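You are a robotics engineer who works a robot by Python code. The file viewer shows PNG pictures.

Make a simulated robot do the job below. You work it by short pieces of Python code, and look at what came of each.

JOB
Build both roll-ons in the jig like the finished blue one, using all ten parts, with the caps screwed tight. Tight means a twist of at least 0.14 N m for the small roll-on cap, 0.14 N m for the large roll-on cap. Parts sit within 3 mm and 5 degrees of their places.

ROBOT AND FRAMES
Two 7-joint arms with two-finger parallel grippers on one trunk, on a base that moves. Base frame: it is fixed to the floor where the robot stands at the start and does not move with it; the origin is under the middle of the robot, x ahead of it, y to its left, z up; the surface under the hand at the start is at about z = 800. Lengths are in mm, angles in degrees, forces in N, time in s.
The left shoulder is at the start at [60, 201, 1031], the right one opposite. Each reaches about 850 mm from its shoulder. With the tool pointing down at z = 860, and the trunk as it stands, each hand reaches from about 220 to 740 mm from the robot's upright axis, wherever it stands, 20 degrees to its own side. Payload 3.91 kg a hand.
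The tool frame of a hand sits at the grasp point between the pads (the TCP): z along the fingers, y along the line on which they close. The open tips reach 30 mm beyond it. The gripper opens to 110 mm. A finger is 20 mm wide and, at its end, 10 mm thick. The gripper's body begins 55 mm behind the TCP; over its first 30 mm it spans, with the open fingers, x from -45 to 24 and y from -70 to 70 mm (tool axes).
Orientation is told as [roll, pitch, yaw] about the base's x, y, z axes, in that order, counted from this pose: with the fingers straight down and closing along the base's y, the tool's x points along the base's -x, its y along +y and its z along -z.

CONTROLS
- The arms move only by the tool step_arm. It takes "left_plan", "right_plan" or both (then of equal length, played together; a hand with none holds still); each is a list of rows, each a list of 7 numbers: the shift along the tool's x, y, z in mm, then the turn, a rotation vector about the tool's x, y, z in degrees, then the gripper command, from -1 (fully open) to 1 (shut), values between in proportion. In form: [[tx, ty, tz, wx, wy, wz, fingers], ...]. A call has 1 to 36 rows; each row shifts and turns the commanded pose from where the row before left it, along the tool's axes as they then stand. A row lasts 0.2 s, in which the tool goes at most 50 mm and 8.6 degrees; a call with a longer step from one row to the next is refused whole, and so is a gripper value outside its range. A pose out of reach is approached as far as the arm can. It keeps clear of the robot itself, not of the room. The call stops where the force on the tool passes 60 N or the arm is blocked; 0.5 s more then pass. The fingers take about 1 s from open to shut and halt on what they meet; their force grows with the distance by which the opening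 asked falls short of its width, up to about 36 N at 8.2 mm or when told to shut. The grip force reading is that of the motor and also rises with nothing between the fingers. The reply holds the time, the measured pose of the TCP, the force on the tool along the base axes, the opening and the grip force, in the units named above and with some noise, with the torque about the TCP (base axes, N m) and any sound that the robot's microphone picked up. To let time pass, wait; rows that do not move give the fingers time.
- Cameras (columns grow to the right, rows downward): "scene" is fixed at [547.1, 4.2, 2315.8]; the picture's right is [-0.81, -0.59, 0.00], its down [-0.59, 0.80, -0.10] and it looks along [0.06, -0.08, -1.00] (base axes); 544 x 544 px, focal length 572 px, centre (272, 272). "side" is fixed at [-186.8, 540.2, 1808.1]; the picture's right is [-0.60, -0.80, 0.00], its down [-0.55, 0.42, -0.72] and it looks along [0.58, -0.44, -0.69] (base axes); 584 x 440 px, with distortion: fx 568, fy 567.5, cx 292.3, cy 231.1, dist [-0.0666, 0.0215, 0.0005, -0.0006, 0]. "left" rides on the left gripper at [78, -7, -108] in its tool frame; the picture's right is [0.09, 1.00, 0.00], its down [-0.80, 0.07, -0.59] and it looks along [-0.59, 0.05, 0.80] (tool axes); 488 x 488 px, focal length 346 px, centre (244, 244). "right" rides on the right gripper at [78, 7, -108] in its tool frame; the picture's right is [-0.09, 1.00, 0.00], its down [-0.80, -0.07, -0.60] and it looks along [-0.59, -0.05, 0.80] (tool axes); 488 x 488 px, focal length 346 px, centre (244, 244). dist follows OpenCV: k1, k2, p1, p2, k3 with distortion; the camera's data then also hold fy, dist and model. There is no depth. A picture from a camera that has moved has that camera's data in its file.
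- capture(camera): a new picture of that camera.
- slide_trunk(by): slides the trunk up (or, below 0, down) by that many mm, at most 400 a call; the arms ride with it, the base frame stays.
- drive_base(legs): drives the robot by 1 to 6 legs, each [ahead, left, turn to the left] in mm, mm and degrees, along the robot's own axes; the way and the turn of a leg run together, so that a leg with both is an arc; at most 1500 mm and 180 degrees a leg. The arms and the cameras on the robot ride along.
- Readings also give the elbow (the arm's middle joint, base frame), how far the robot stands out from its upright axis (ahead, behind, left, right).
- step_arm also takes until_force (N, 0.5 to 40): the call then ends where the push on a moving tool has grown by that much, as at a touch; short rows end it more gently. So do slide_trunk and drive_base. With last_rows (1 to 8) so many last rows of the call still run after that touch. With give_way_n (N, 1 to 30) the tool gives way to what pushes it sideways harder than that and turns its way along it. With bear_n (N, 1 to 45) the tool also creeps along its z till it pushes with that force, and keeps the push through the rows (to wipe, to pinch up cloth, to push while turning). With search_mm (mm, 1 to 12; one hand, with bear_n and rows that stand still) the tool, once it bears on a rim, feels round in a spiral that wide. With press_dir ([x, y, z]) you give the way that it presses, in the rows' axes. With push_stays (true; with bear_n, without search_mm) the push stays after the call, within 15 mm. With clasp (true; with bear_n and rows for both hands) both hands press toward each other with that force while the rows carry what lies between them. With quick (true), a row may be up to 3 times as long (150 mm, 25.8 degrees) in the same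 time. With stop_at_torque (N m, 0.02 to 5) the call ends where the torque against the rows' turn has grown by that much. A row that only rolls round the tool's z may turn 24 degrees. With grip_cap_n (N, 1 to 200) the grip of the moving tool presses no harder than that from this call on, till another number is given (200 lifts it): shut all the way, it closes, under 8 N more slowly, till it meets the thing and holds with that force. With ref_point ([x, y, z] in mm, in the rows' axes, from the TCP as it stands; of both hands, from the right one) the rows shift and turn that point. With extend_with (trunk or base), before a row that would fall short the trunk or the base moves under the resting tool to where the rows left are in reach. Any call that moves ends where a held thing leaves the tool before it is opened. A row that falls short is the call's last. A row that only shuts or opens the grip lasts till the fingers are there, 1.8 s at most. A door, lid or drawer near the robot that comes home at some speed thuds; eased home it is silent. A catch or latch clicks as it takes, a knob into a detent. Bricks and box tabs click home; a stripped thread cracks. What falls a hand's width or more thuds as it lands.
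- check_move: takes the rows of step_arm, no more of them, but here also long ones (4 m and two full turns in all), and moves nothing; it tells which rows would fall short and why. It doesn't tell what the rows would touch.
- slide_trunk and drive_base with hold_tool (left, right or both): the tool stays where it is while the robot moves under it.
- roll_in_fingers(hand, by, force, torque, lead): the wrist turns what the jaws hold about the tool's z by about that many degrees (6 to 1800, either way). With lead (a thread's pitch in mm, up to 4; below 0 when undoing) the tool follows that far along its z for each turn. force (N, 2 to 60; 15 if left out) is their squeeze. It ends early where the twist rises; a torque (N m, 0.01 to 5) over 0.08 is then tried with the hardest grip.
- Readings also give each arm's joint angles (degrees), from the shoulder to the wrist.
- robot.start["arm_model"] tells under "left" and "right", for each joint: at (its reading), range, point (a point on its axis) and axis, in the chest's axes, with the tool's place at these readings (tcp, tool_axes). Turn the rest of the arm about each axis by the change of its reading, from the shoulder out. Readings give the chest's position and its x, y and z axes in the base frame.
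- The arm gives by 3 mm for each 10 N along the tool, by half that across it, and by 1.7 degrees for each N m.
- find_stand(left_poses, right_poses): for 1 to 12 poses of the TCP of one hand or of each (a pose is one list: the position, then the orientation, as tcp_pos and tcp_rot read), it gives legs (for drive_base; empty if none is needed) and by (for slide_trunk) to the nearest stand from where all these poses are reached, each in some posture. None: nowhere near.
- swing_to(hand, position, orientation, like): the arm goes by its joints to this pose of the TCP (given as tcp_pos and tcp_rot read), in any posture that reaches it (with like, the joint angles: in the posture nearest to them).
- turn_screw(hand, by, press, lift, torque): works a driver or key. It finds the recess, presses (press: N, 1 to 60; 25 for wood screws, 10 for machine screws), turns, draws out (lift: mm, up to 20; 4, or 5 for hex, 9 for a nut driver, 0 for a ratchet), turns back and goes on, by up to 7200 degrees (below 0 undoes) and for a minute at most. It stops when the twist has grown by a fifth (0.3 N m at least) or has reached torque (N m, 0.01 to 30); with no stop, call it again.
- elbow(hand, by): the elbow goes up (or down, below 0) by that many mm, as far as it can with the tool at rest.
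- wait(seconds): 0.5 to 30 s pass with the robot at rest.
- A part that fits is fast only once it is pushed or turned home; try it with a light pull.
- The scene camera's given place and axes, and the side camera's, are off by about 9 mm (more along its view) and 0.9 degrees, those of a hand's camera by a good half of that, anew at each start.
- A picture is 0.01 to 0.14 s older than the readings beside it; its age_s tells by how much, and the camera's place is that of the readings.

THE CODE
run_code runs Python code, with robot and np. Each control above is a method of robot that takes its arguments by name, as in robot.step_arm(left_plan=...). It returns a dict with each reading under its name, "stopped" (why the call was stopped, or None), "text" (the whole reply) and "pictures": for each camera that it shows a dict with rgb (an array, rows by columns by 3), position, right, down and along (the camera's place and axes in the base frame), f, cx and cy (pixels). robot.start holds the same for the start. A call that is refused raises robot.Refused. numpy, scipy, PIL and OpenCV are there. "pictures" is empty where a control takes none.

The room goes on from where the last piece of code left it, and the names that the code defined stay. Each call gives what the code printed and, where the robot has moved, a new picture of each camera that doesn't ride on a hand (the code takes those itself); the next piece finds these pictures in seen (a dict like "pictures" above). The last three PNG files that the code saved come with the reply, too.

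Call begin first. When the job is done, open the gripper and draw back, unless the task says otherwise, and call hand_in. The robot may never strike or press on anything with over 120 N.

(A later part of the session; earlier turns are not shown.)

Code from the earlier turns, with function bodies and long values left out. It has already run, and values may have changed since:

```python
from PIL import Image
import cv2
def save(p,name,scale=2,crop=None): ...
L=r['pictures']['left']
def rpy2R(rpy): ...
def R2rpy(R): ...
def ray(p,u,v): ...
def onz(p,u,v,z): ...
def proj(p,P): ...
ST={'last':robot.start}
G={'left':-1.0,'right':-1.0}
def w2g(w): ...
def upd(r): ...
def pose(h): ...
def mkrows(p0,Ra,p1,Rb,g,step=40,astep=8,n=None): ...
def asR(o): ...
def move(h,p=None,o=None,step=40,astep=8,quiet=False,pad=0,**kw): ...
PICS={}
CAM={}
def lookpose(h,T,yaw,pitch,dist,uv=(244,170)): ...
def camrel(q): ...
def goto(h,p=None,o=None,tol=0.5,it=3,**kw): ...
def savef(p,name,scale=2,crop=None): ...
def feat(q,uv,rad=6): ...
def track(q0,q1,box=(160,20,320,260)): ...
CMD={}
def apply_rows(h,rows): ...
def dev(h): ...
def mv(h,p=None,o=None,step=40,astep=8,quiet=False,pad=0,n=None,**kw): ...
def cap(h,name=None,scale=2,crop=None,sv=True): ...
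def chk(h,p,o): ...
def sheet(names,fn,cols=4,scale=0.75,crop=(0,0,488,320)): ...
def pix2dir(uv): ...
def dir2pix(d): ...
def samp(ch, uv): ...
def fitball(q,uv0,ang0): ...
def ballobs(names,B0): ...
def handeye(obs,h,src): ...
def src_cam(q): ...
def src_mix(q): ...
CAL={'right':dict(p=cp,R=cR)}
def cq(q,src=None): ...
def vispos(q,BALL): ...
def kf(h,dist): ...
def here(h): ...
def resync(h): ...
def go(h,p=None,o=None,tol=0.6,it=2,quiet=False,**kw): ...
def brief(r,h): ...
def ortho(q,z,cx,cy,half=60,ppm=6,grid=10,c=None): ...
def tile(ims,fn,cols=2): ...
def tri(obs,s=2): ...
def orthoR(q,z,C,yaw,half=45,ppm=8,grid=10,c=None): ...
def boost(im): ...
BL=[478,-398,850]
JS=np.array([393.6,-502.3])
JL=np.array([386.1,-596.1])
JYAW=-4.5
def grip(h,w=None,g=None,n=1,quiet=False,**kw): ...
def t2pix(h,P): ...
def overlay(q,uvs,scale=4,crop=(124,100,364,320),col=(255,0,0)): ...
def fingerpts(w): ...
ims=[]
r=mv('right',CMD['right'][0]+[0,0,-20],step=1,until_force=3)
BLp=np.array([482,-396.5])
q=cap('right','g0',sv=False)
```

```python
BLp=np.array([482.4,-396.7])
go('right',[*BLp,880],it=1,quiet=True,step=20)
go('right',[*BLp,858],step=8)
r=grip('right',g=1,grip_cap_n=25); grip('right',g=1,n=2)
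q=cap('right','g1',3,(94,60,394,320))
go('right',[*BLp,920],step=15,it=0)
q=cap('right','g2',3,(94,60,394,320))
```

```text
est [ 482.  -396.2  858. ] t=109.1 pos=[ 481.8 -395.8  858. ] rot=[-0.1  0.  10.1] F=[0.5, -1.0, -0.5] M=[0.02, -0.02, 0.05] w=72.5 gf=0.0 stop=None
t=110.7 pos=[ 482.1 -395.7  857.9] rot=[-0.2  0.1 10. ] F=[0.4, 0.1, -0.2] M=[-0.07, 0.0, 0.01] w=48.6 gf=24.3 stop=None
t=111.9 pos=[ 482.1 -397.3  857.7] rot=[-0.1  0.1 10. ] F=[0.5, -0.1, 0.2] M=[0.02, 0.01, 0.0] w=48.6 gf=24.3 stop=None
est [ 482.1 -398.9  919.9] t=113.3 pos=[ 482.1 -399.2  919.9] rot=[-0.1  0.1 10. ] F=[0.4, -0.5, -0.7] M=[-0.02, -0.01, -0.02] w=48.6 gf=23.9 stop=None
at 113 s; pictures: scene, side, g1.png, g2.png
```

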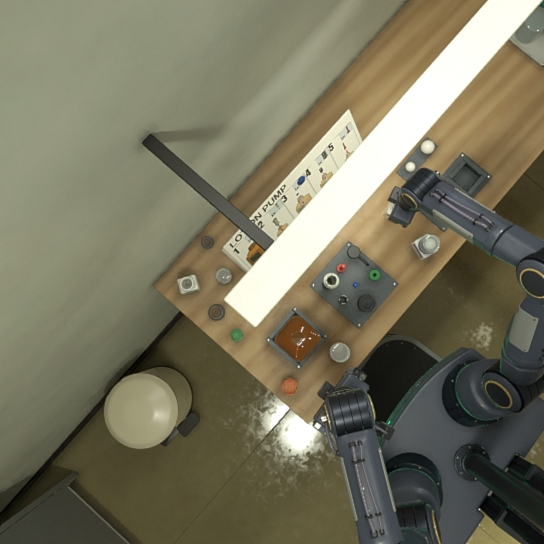

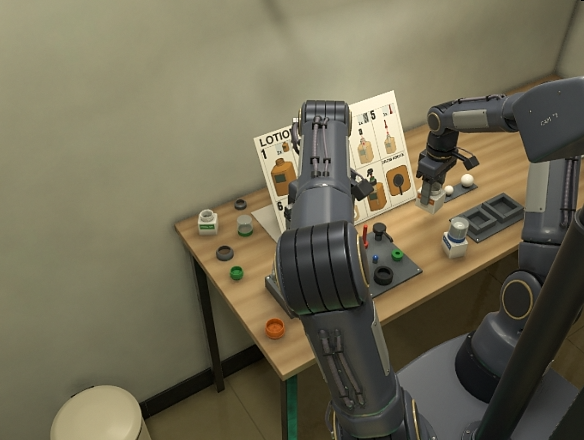

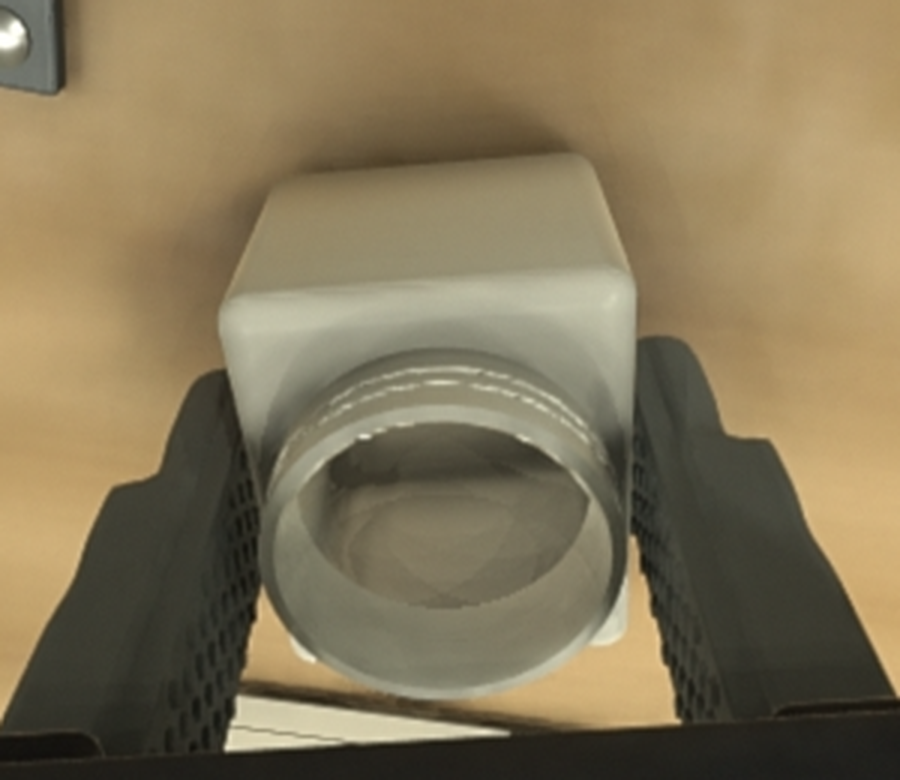

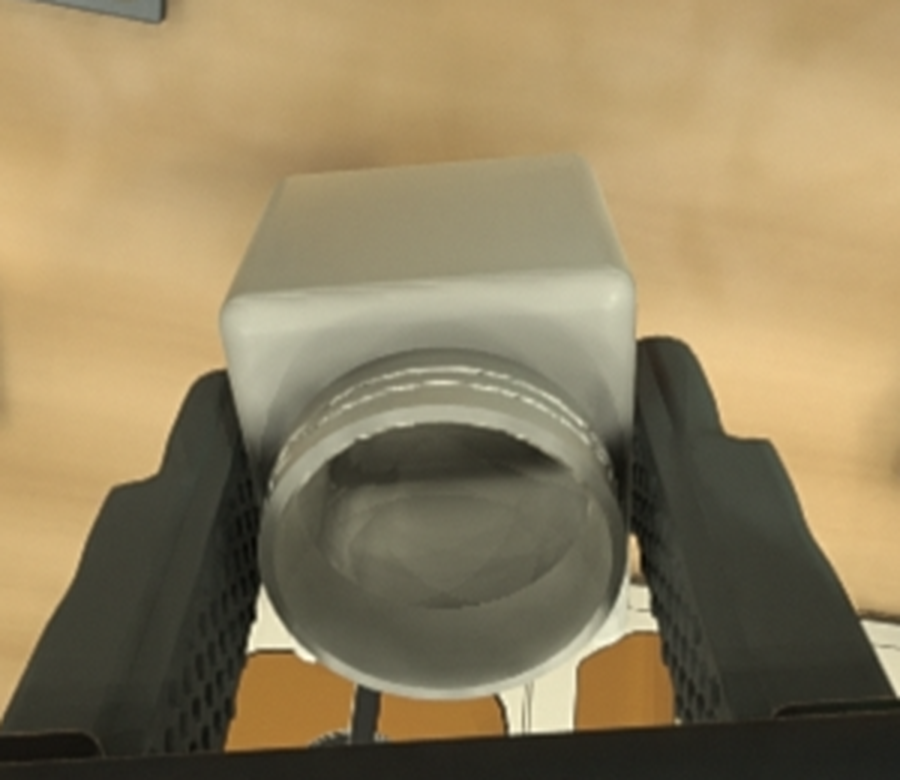

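```python
go('right',[450,-540,930],[0,0,45],it=0,quiet=True)
go('right',[*JL,910],[0,0,85.6],it=0,quiet=True)
go('right',[*JL,889],[0,0,85.6],step=10)
q=cap('right','g3',3,(94,30,394,320))
tile([orthoR(q,828,JL,JYAW,45,6)],'o.png',1)
```

```text
est [ 385.  -596.3  889. ] t=118.5 pos=[ 384.3 -596.5  889. ] rot=[-0.2  0.1 85.4] F=[0.3, -0.3, -0.4] M=[0.01, -0.03, 0.02] w=48.6 gf=24.0 stop=None
at 118 s; pictures: scene, side, g3.png, o.png
```

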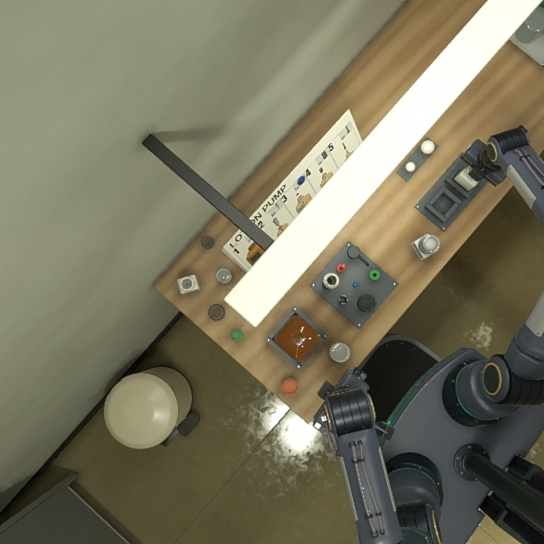

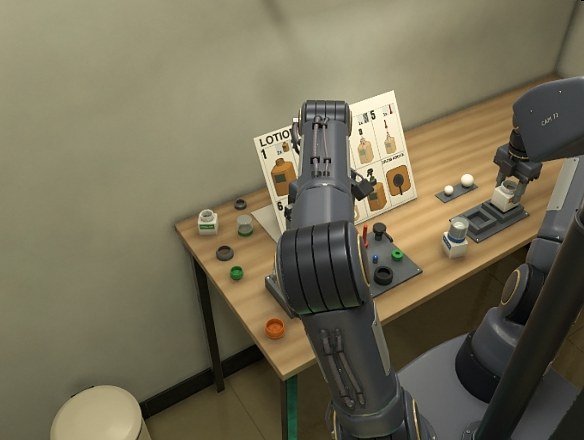

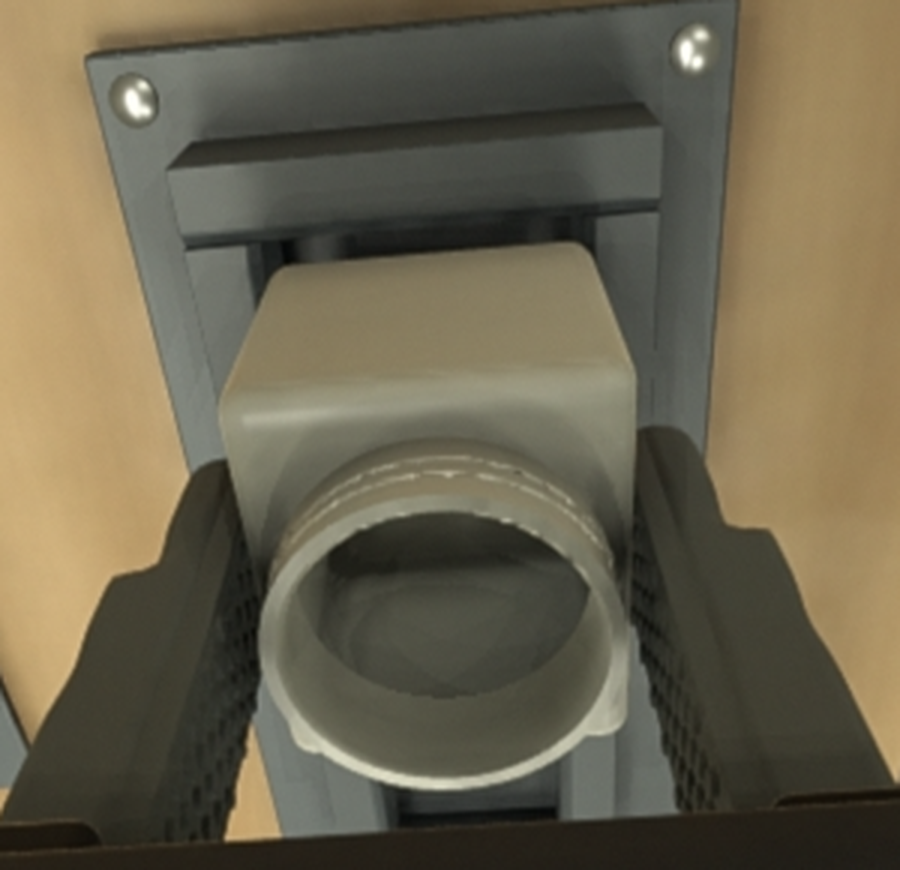

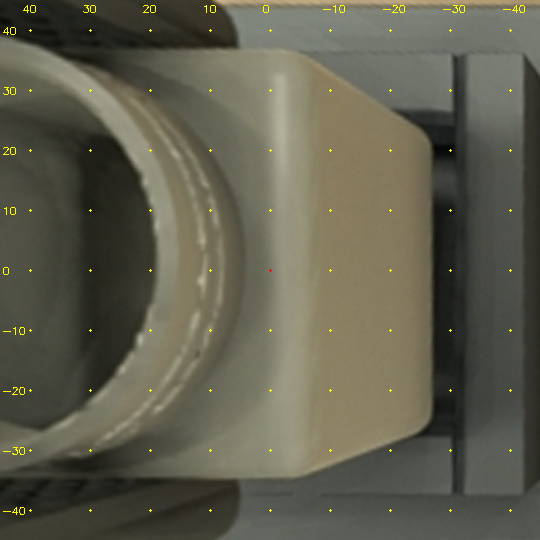

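```python
def down(h,dz,F=5,step=1.5,**kw):
    p0,Ra=CMD[h]
    n=int(np.ceil(dz/step)); v=Ra.T@np.array([0,0,-dz/n])
    rows=[[*map(float,v),0,0,0,G[h]]]*n
    r=upd(robot.step_arm(**{h+'_plan':rows},until_force=F,**kw))
    if r['stopped'] or kw.get('give_way_n'):
        Rk=CMD[h][1]; resync(h); 
        if not kw.get('give_way_n'): CMD[h][1]=Rk
    else: apply_rows(h,rows); kf(h,1)
    s=r['stopped']; r2=dict(r); r2['stopped']=s and s[:24]; r2['text']='\n'.join(l for l in r['text'].split('\n') if not l.startswith('stopped in'))
    brief(r2,h); return r
mv('right',CMD['right'][0]+[0.6,-1,0])
r=down('right',30,F=6)
q=cap('right','g4',3,(94,30,394,320))
```

```text
dev [ 0.3 -3.  -0.6] [-0.  -0.2 -0.2] t=119.3 pos=[ 385.7 -598.3  889.9] rot=[-0.2  0.  85.4] F=[0.7, -0.2, -0.3] M=[0.01, -0.01, 0.02] w=48.6 gf=23.8 stop=None
t=123.9 pos=[ 387.2 -596.9  864.9] rot=[-0.1  0.1 85.4] F=[-0.1, -0.1, 1.5] M=[-0.04, 0.1, 0.0] w=48.6 gf=24.2 stop=stopped in row 20 (right
at 124 s; pictures: scene, side, g4.png
```

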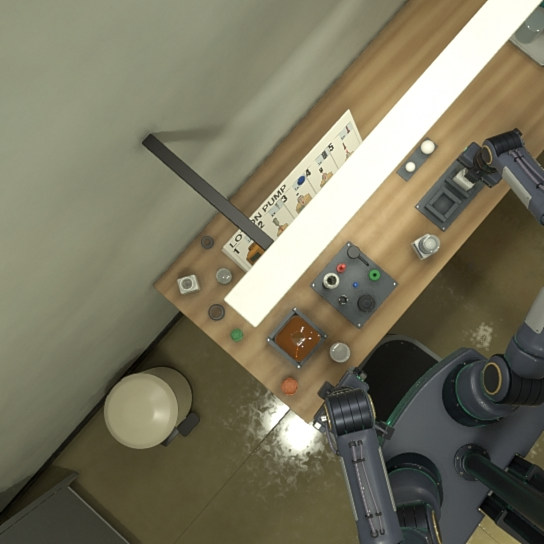

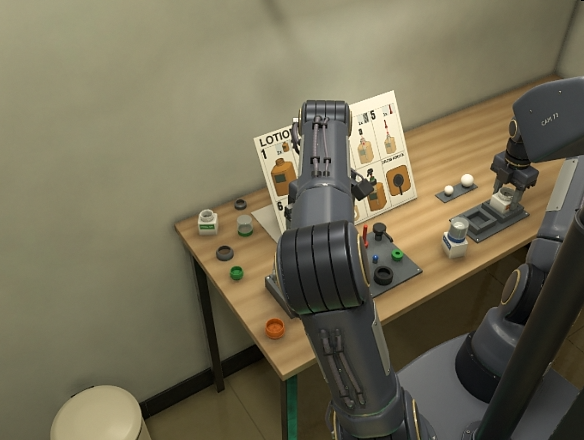

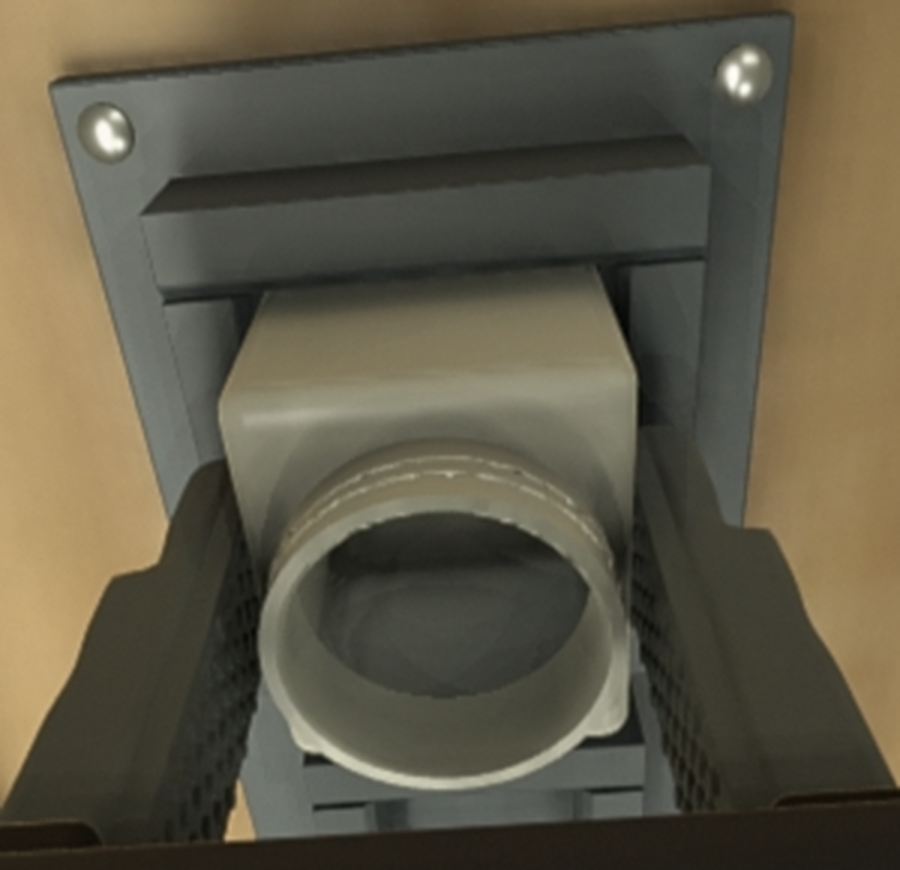

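```python
grip('right',70)
go('right',here('right')+[0,0,90],it=0,step=20)
cap('right','g5',2)
p,Rt=lookpose('left',[420,30,815],0,0,330,(244,90)); print(p,chk('left',p,Rt))
for n,P in dict(ringS=[835,-55,840],botS=[805,65,860],capS=[742,-8,850],ringL=[705,80,840],cupS=[626,98,840],cupL=[438,123,840],capL=[385,-23,860],JS=[*JS,900],JL=[*JL,900]).items():
    print(n,robot.find_stand(left_poses=[[*map(float,P),0,0,0]])['text'])
print(robot.find_stand(left_poses=[[835,-55,840,0,0,0],[805,65,860,0,0,0],[394,-502,880,0,0,-45]])['text'])
```

```text
t=124.6 pos=[ 385.7 -596.2  862.8] rot=[-0.1  0.  85.4] F=[0.8, 0.0, 0.3] M=[0.01, 0.0, 0.02] w=69.8 gf=0.0 stop=None
est [ 387.  -595.7  956.8] t=126.1 pos=[ 387.  -595.6  957. ] rot=[-0.1  0.  85.4] F=[0.3, 0.5, -0.1] M=[0.0, 0.01, 0.04] w=69.8 gf=0.0 stop=None
[ 427.52   30.65 1029.73] every row is in reach
ringS legs: [[225.0, -225.0, 0.0], [0.0, 0.0, -30.0]]
by: -200.0
botS legs: [[150.0, -150.0, 0.0], [0.0, 0.0, -30.0]]
by: 100.0
capS legs: [[150.0, -150.0, 0.0], [0.0, 0.0, -15.0]]
by: 100.0
ringL legs: [[75.0, -75.0, 0.0], [0.0, 0.0, -15.0]]
by: 0.0
cupS legs: [[75.0, 0.0, 0.0]]
by: 0.0
cupL legs: []
by: 0.0
capL legs: []
by: 0.0
JS legs: [[75.0, -300.0, 0.0]]
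by: 0.0
JL legs: [[75.0, -375.0, 0.0]]
by: 0.0
legs: [[150.0, -150.0, 0.0], [0.0, 0.0, -30.0]]
by: 100.0
at 126 s; pictures: scene, side, g5.png
```

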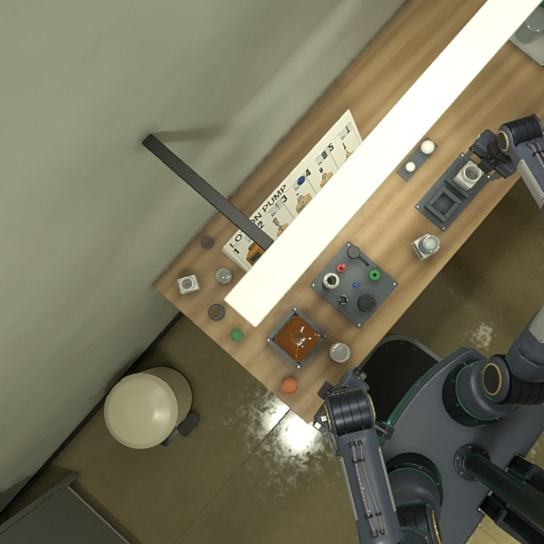

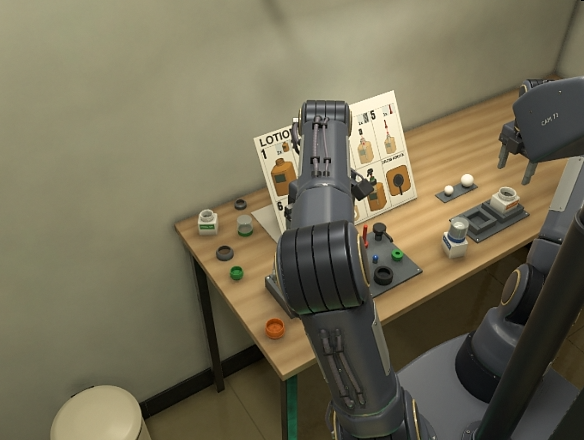

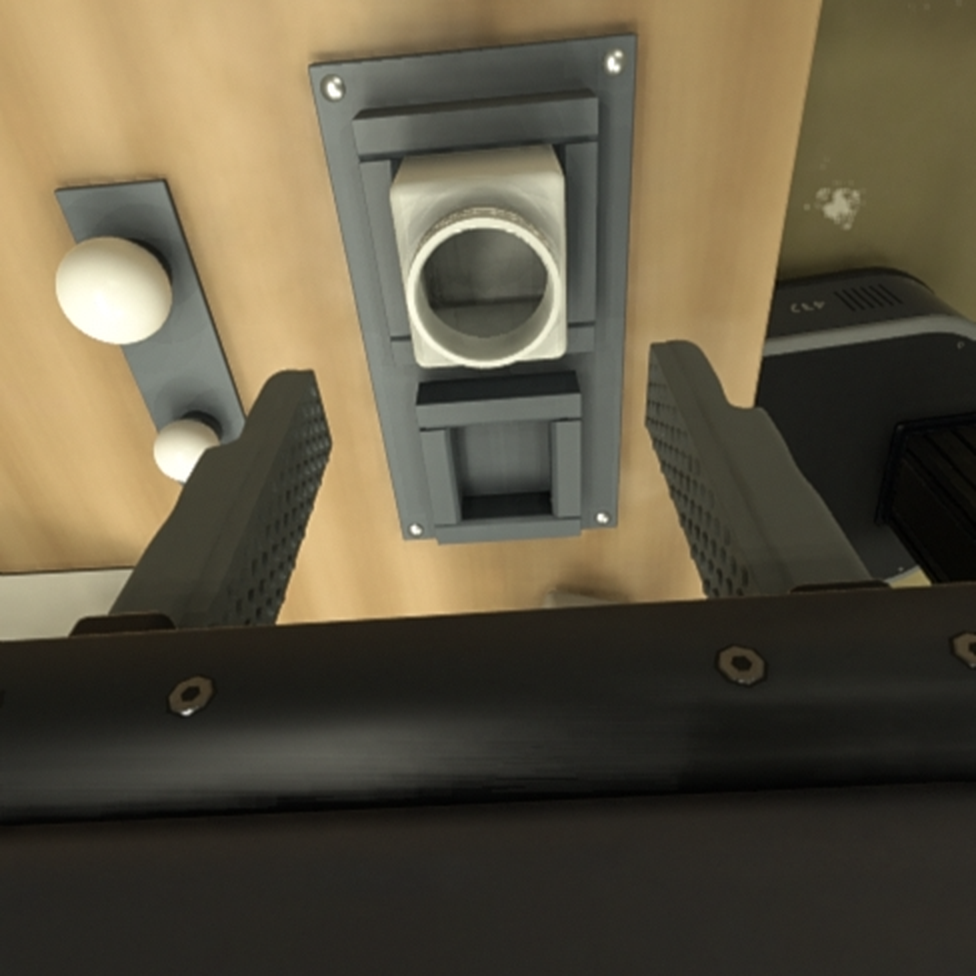

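```python
c=cq(PICS['j1']); print('edge',onz(c,835/2,0,800),onz(c,707/2,597/2,800))
print('corner',onz(L,698/2,94/2,800),onz(L,120,0,800))
go('right',[330,-560,1000],[0,-25,125],it=0)
cap('right','body1',2)
print(chk('left',[330,250,1050],[0,-10,-100]))
```

```text
edge [ 275.55 -613.15  800.  ] [ 292.95 -378.12  800.  ]
corner [336.84 174.76 800.  ] [315.89 -75.95 800.  ]
est [ 328.4 -558.8  997.5] t=127.6 pos=[ 328.3 -558.7  997.3] rot=[ -0.3 -24.7 125.2] F=[0.1, -0.3, -0.1] M=[0.01, 0.02, 0.0] w=69.8 gf=0.0 stop=None
every row is in reach
at 128 s; pictures: scene, side, body1.png
```

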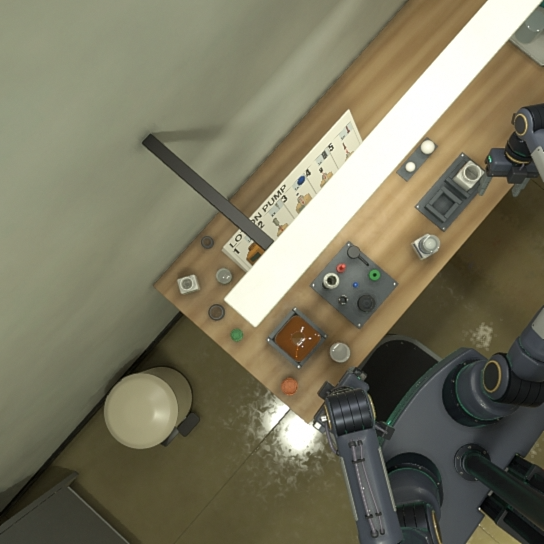

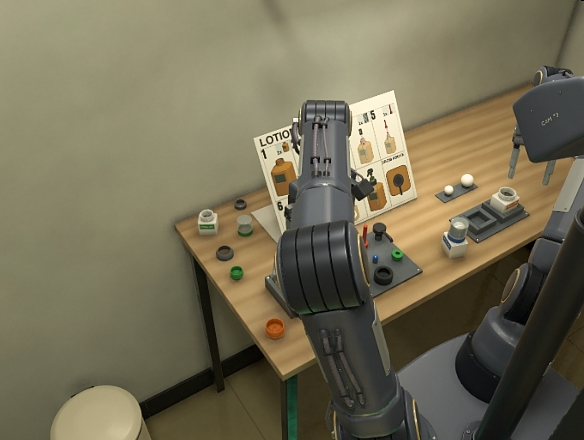

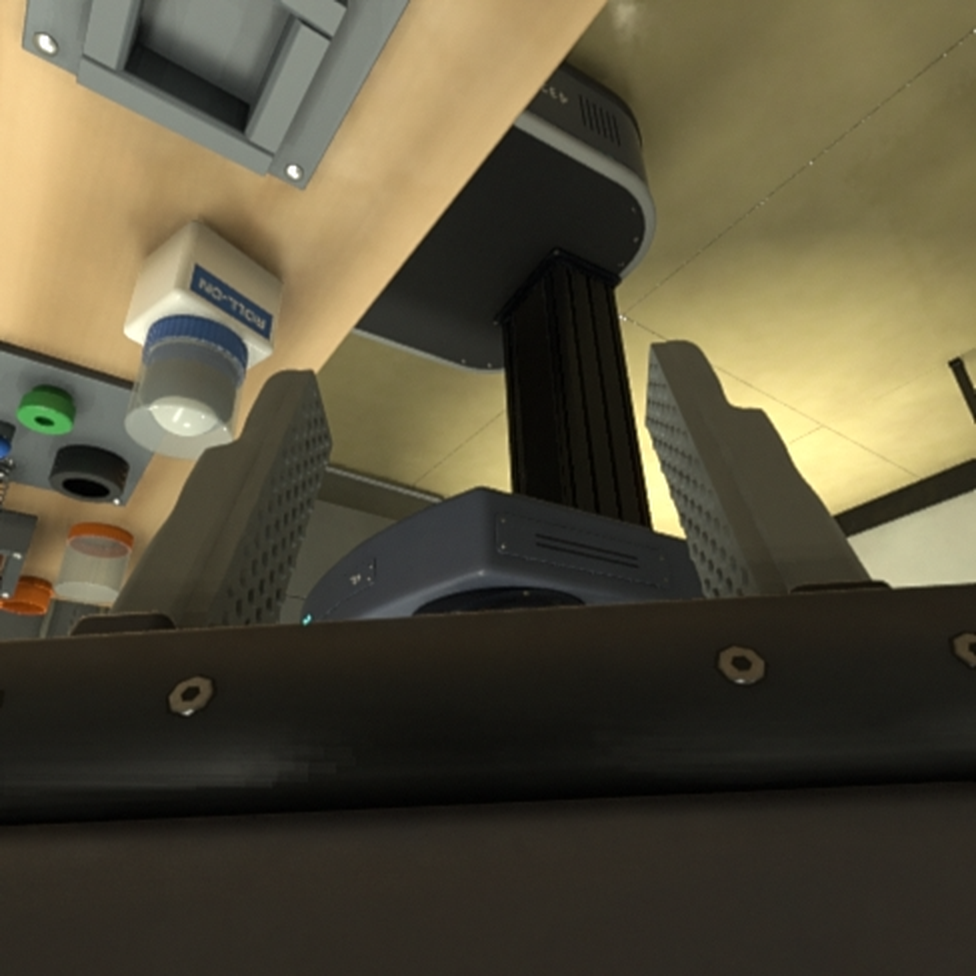

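```python
Sc=seen['scene']; Sd=seen['side']
off=np.array([14,28,0])
print('chest',[ (onz(Sc,u,v,870)+off).round() for u,v in [(378,460),(385,430),(400,402),(420,378),(440,360),(465,349),(480,352)]])
print('base',[ (onz(Sc,u,v,250)+off*1.4).round() for u,v in [(365,365),(380,342),(395,336),(415,341),(440,360)]])
o,d=ray(Sc,148,140)
for x in (880,900,920): t=(x-o[0])/d[0]; print('lamp root',(o+t*d).round())
def tri2(a):
    A=np.zeros((3,3));b=np.zeros(3)
    for p,u,v in a:
        o,d=ray(p,u,v);M=np.eye(3)-np.outer(d,d);A+=M;b+=M@o
    return np.linalg.solve(A,b).round()
print('board top right',tri2([(Sc,349,110),(Sd,393,91)]),'top left',tri2([(Sc,223,247),(Sd,253,138)]))
print('lotion',tri2([(Sc,298,339),(L,191,219)]))
print('back foot',onz(Sd,251,213,800))
print('tbl back corner',onz(Sd,175,226,800),onz(Sc,153,284,800)+off)
c=cq(PICS['body1'])
for z in (200,250,300): print(z,[onz(c,u/2,v/2,z).round() for u,v in [(520,120),(640,200),(480,370),(360,332),(557,250),(500,320)]])
for z in (760,780,800): print(z,onz(c,482/2,490/2,z).round())
go('right',[330,-560,1000],[0,0,90],it=0,quiet=True)
```

```text
chest [array([160., 140., 870.]), array([188.,  70., 870.]), array([197.,  -7., 870.]), array([190., -85., 870.]), array([ 175., -151.,  870.]), array([ 139., -211.,  870.]), array([ 105., -226.,  870.])]
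base [array([221., -46., 250.]), array([ 225., -145.,  250.]), array([ 193., -194.,  250.]), array([ 125., -221.,  250.]), array([  15., -219.,  250.])]
lamp root [ 880. -120. 1436.]
lamp root [ 900. -127. 1383.]
lamp root [ 920. -135. 1330.]
board top right [ 706. -488. 1053.] top left [ 748.  -68. 1051.]
lotion [484.   2. 947.]
back foot [779.66 -54.14 800.  ]
tbl back corner [857.39 132.35 800.  ] [885.72 123.7  800.  ]
200 [array([  35., -200.,  200.]), array([-189., -184.,  200.]), array([-184.,  278.,  200.]), array([ 64., 289., 200.]), array([-137.,  -45.,  200.]), array([-143.,  137.,  200.])]
250 [array([  56., -227.,  250.]), array([-156., -211.,  250.]), array([-151.,  224.,  250.]), array([ 83., 234., 250.]), array([-107.,  -81.,  250.]), array([-112.,   91.,  250.])]
300 [array([  76., -253.,  300.]), array([-122., -238.,  300.]), array([-118.,  170.,  300.]), array([102., 179., 300.]), array([ -76., -116.,  300.]), array([-81.,  45., 300.])]
760 [  97. -178.  760.]
780 [ 116. -210.  780.]
800 [ 135. -241.  800.]
at 129 s; pictures: scene, side
```

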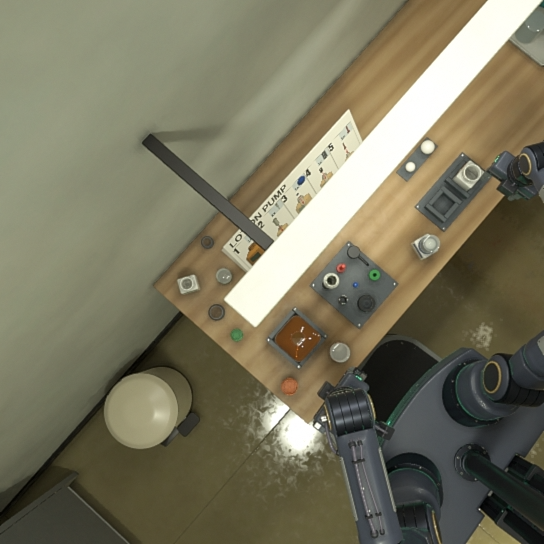

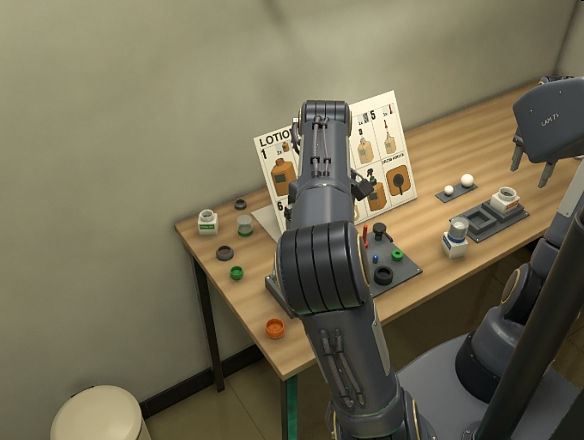

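```python
CAL['left']=dict(p=CAM['left']['p'].copy(),R=CAM['left']['R'].copy())
resync('left')
go('left',[440,90,1000],[0,0,0],it=0); cap('left','l1')
go('left',[600,130,1010],[0,-5,0],it=0); cap('left','l2')
p,Rt=lookpose('left',[438,123,812],-90,-55,170,(244,170)); print(p,chk('left',p,Rt))
```

```text
est [ 437.1   91.9 1000.7] t=131.1 pos=[ 436.9   92.1 1000.8] rot=[0.2 0.  0. ] F=[1.1, 0.3, 0.2] M=[-0.02, -0.01, 0.01] w=110.0 gf=0.1 stop=None
est [ 601.6  128.7 1006.1] t=132.6 pos=[ 601.8  128.6 1005.7] rot=[-0.2 -4.4 -0.1] F=[0.2, 0.6, -0.5] M=[-0.01, -0.01, 0.01] w=110.0 gf=0.0 stop=None
[438.75 157.16 845.77] every row is in reach
at 133 s; pictures: scene, side, l1.png, l2.png
```

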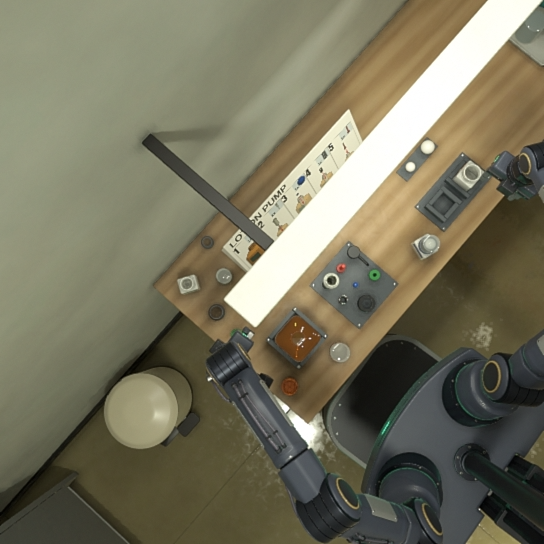

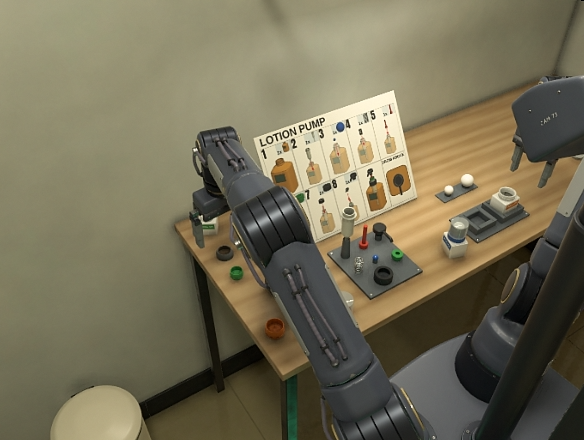

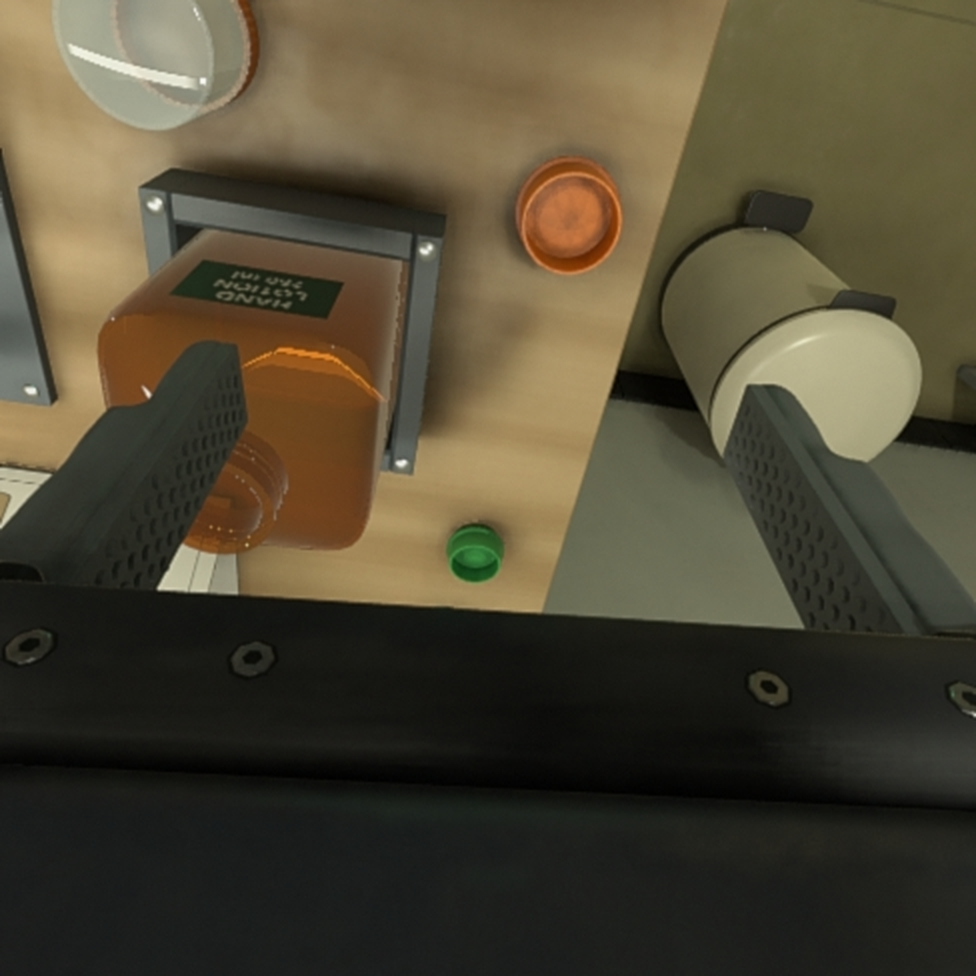

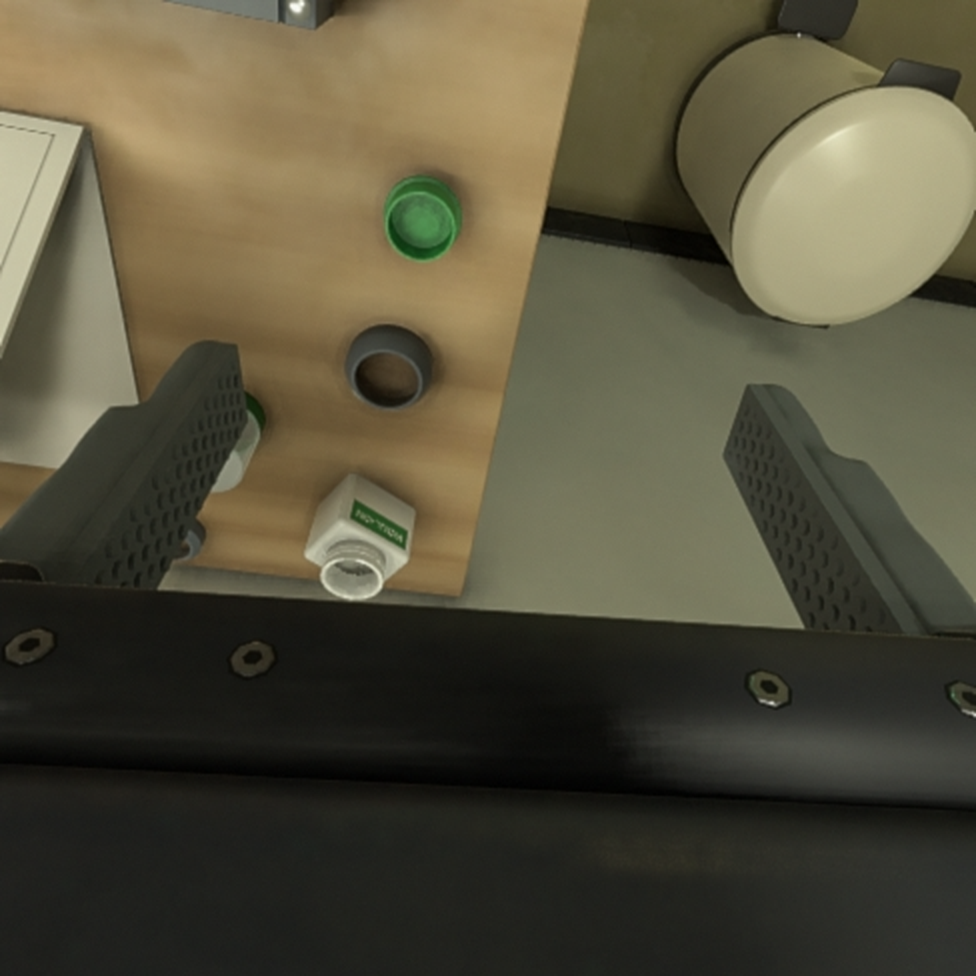

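```python
def tri(obs,s=2):
    A=np.zeros((3,3));b=np.zeros(3);rs=[]
    for n,u,v in obs:
        o,d=ray(cq(PICS[n]),u/s,v/s);M=np.eye(3)-np.outer(d,d);A+=M;b+=M@o;rs.append((o,M))
    P=np.linalg.solve(A,b); return P.round(1),[round(float(np.linalg.norm(M@(P-o))),1) for o,M in rs]
print('cupL',onz(cq(PICS['l1']),571/2,221/2,825),'cupS',tri([('l1',475,562),('l2',422,228)]),'ringL',onz(cq(PICS['l2']),388/2,378/2,818),'botS',onz(cq(PICS['l2']),352/2,577/2,858))
go('left',[500,240,1000],[0,-10,-45],it=0,quiet=True)
go('left',[440,250,920],[0,-45,-90],it=0,quiet=True)
p,Rt=lookpose('left',[435,123,812],-90,-62,175,(244,190)); print(p,chk('left',p,Rt))
go('left',p,Rt,it=0,step=20)
q=cap('left','l3',sv=False); savef(q,'l3.png',5,(144,110,344,290))
```

```text
cupL [433.46 125.19 825.  ] cupS (array([624.1, 101.4, 818.7]), [0.3, 0.3]) ringL [698.73  86.4  818.  ] botS [799.52  71.31 858.  ]
[434.78 166.36 831.96] every row is in reach
est [433.6 165.8 833.6] t=138.0 pos=[433.5 165.8 833.8] rot=[ -0.7 -62.  -89.3] F=[-0.9, -0.4, 0.3] M=[0.0, -0.03, -0.02] w=110.0 gf=0.0 stop=None
at 138 s; pictures: scene, side, l3.png
```

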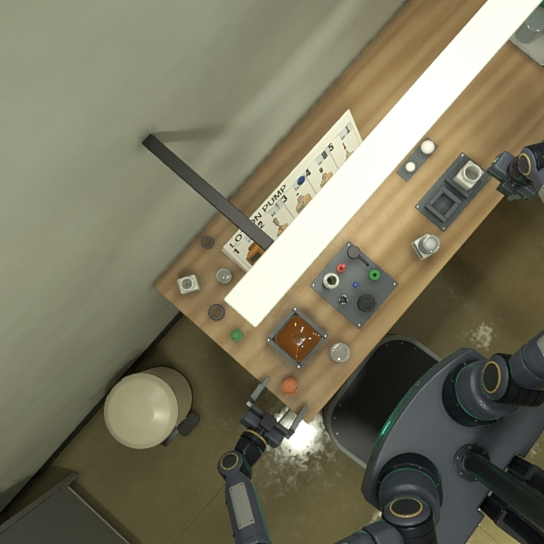

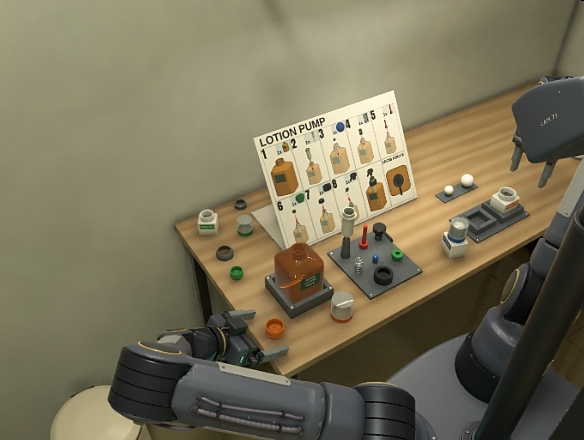

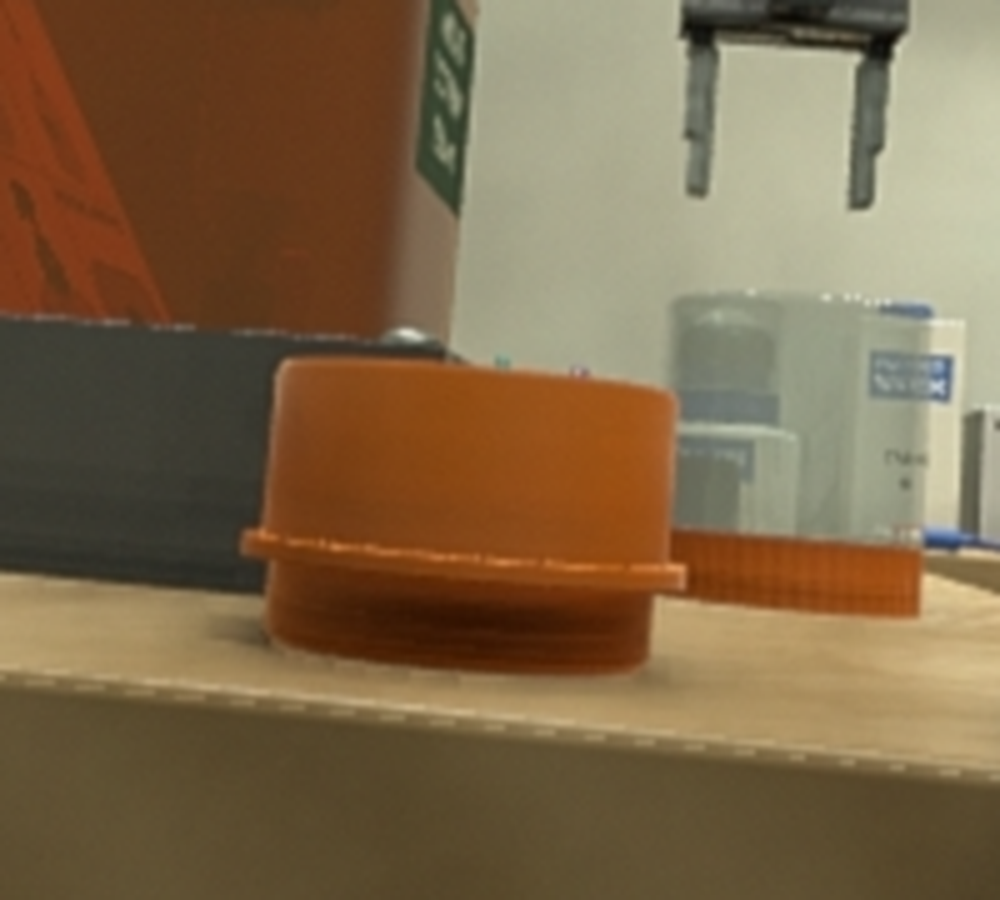

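```python
go('left',[430,290,930],[0,-45,-80],it=0,quiet=True)
go('left',[330,420,1060],[0,0,0],it=0)
CUPL=np.array([433.5,125.])
go('right',[380,-480,1040],[0,0,30],it=0,quiet=True)
print(chk('right',[400,-200,1050],[0,0,20]))
print(chk('right',[430,120,1030],[0,0,30]))
print(robot.find_stand(right_poses=[[433,125,841,0,0,30],[433,125,1030,0,0,30]])['text'])
```

```text
est [ 329.6  420.  1060.6] t=143.0 pos=[ 329.6  420.  1060.7] rot=[-0.3  0.1  0.1] F=[-0.2, -1.1, 0.1] M=[0.03, 0.02, 0.0] w=110.0 gf=0.1 stop=None
every row is in reach
every row is in reach
legs: []
by: 100.0
at 145 s; pictures: scene, side
```

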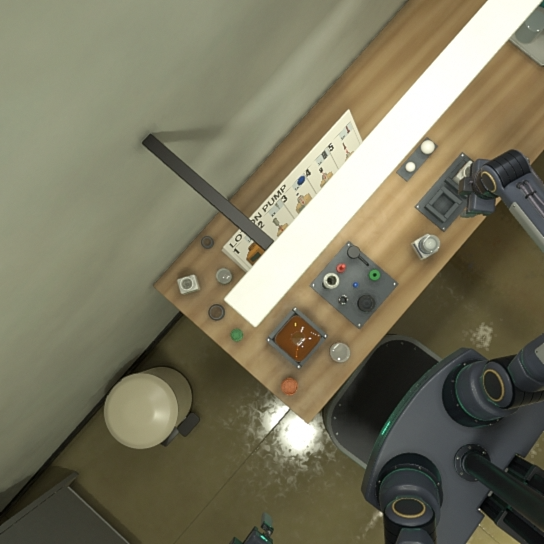

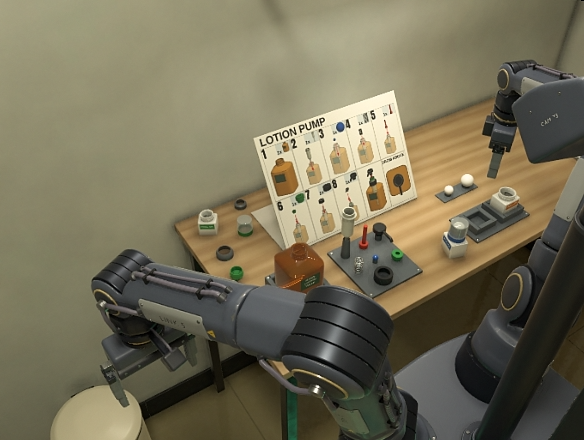

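```python
r=upd(robot.slide_trunk(by=95,hold_tool='both')); print(r['text']); resync('left');resync('right')
def chkpath(h,pts):
    p0,Ra=CMD[h];rows=[]
    for p,o in pts:
        p=np.asarray(p,float);rows+=mkrows(p0,Ra,p,asR(o),G[h],100,25);p0,Ra=p,asR(o)
    return len(rows),robot.check_move(**{h+'_plan':rows})['text']
print(chkpath('right',[([400,-200,1050],[0,0,0]),([420,125,1040],[0,0,-45]),([433,125,841],[0,0,-45])]))
```

```text
time: 147.2
left_tcp_pos: [327.8, 421.2, 1060.6]
left_tcp_rot: [-0.3, 0.0, 0.1]
left_contact_force: [-0.5, -0.6, -0.3]
left_moment: [-0.04, 0.0, 0.0]
left_grip_width: 110.0
left_grip_force: 0.0
left_joint angles: [41.8, 4.6, 11.7, 109.6, -21.3, 57.6, -19.8]
left_elbow: [78.7, 332.3, 1434.3]
right_tcp_pos: [379.1, -479.2, 1039.3]
right_tcp_rot: [-0.3, -0.1, 29.9]
right_contact_force: [0.2, -0.6, 1.4]
right_moment: [-0.04, 0.0, 0.03]
right_grip_width: 69.8
right_grip_force: 0.0
right_joint angles: [46.3, 16.8, 14.5, 95.5, -24.6, 59.0, -51.7]
right_elbow: [128.5, -376.1, 1403.3]
trunk travel left (down, up): [-570.0, 20.0]
robot x, y, heading: [0.6, -0.1, 0.0]
stands out: [430.0, 287.0, 492.0, 540.0]
chest position: [1.0, -0.7, 1124.0]
chest axes: [[1.0, 0.0, -0.0012], [0.0, 1.0, 0.0002], [0.0012, -0.0002, 1.0]]
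(9, 'every row is in reach')
at 147 s; pictures: scene, side
```

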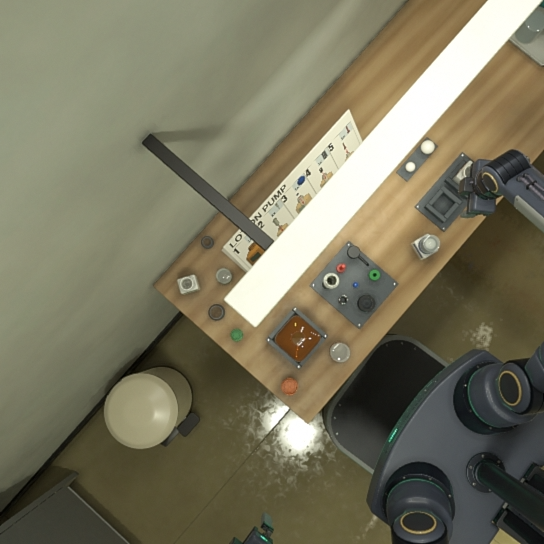

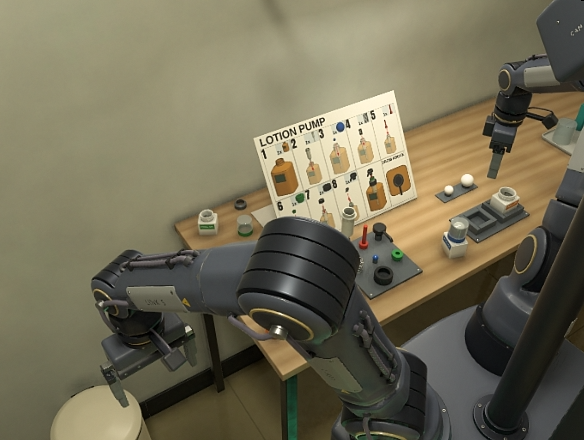

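```python
go('right',[400,-200,1050],[0,0,0],it=0,quiet=True)
go('right',[400,125,1040],[0,0,-45],it=0,quiet=True)
go('right',[433,135,960],[0,0,-50],it=0); q1=cap('right','c1',sv=False); print(ST['last']['right_elbow'],ST['last']['right_joint angles'])
go('right',[*CUPL,900],[0,0,-50],it=1,step=20); q2=cap('right','c2')
tile([orthoR(q,826.5,CUPL,0,35,8,5) for q in (q1,q2)],'o.png')
```

```text
est [431.6 134.4 961. ] t=153.2 pos=[431.5 134.3 961.1] rot=[ -0.4   0.2 -50. ] F=[-0.3, -0.3, 0.7] M=[0.02, 0.01, -0.02] w=69.8 gf=0.1 stop=None
[310.6, -102.3, 1331.6] [-33.2, 62.0, 13.5, 78.8, -31.7, 58.6, 112.3]
est [433.8 124.3 899.5] t=154.9 pos=[434.  123.9 899.2] rot=[ -0.4   0.2 -50. ] F=[-0.1, -0.4, 0.1] M=[-0.01, 0.0, 0.05] w=69.8 gf=0.1 stop=None
at 155 s; pictures: scene, side, c2.png, o.png
```

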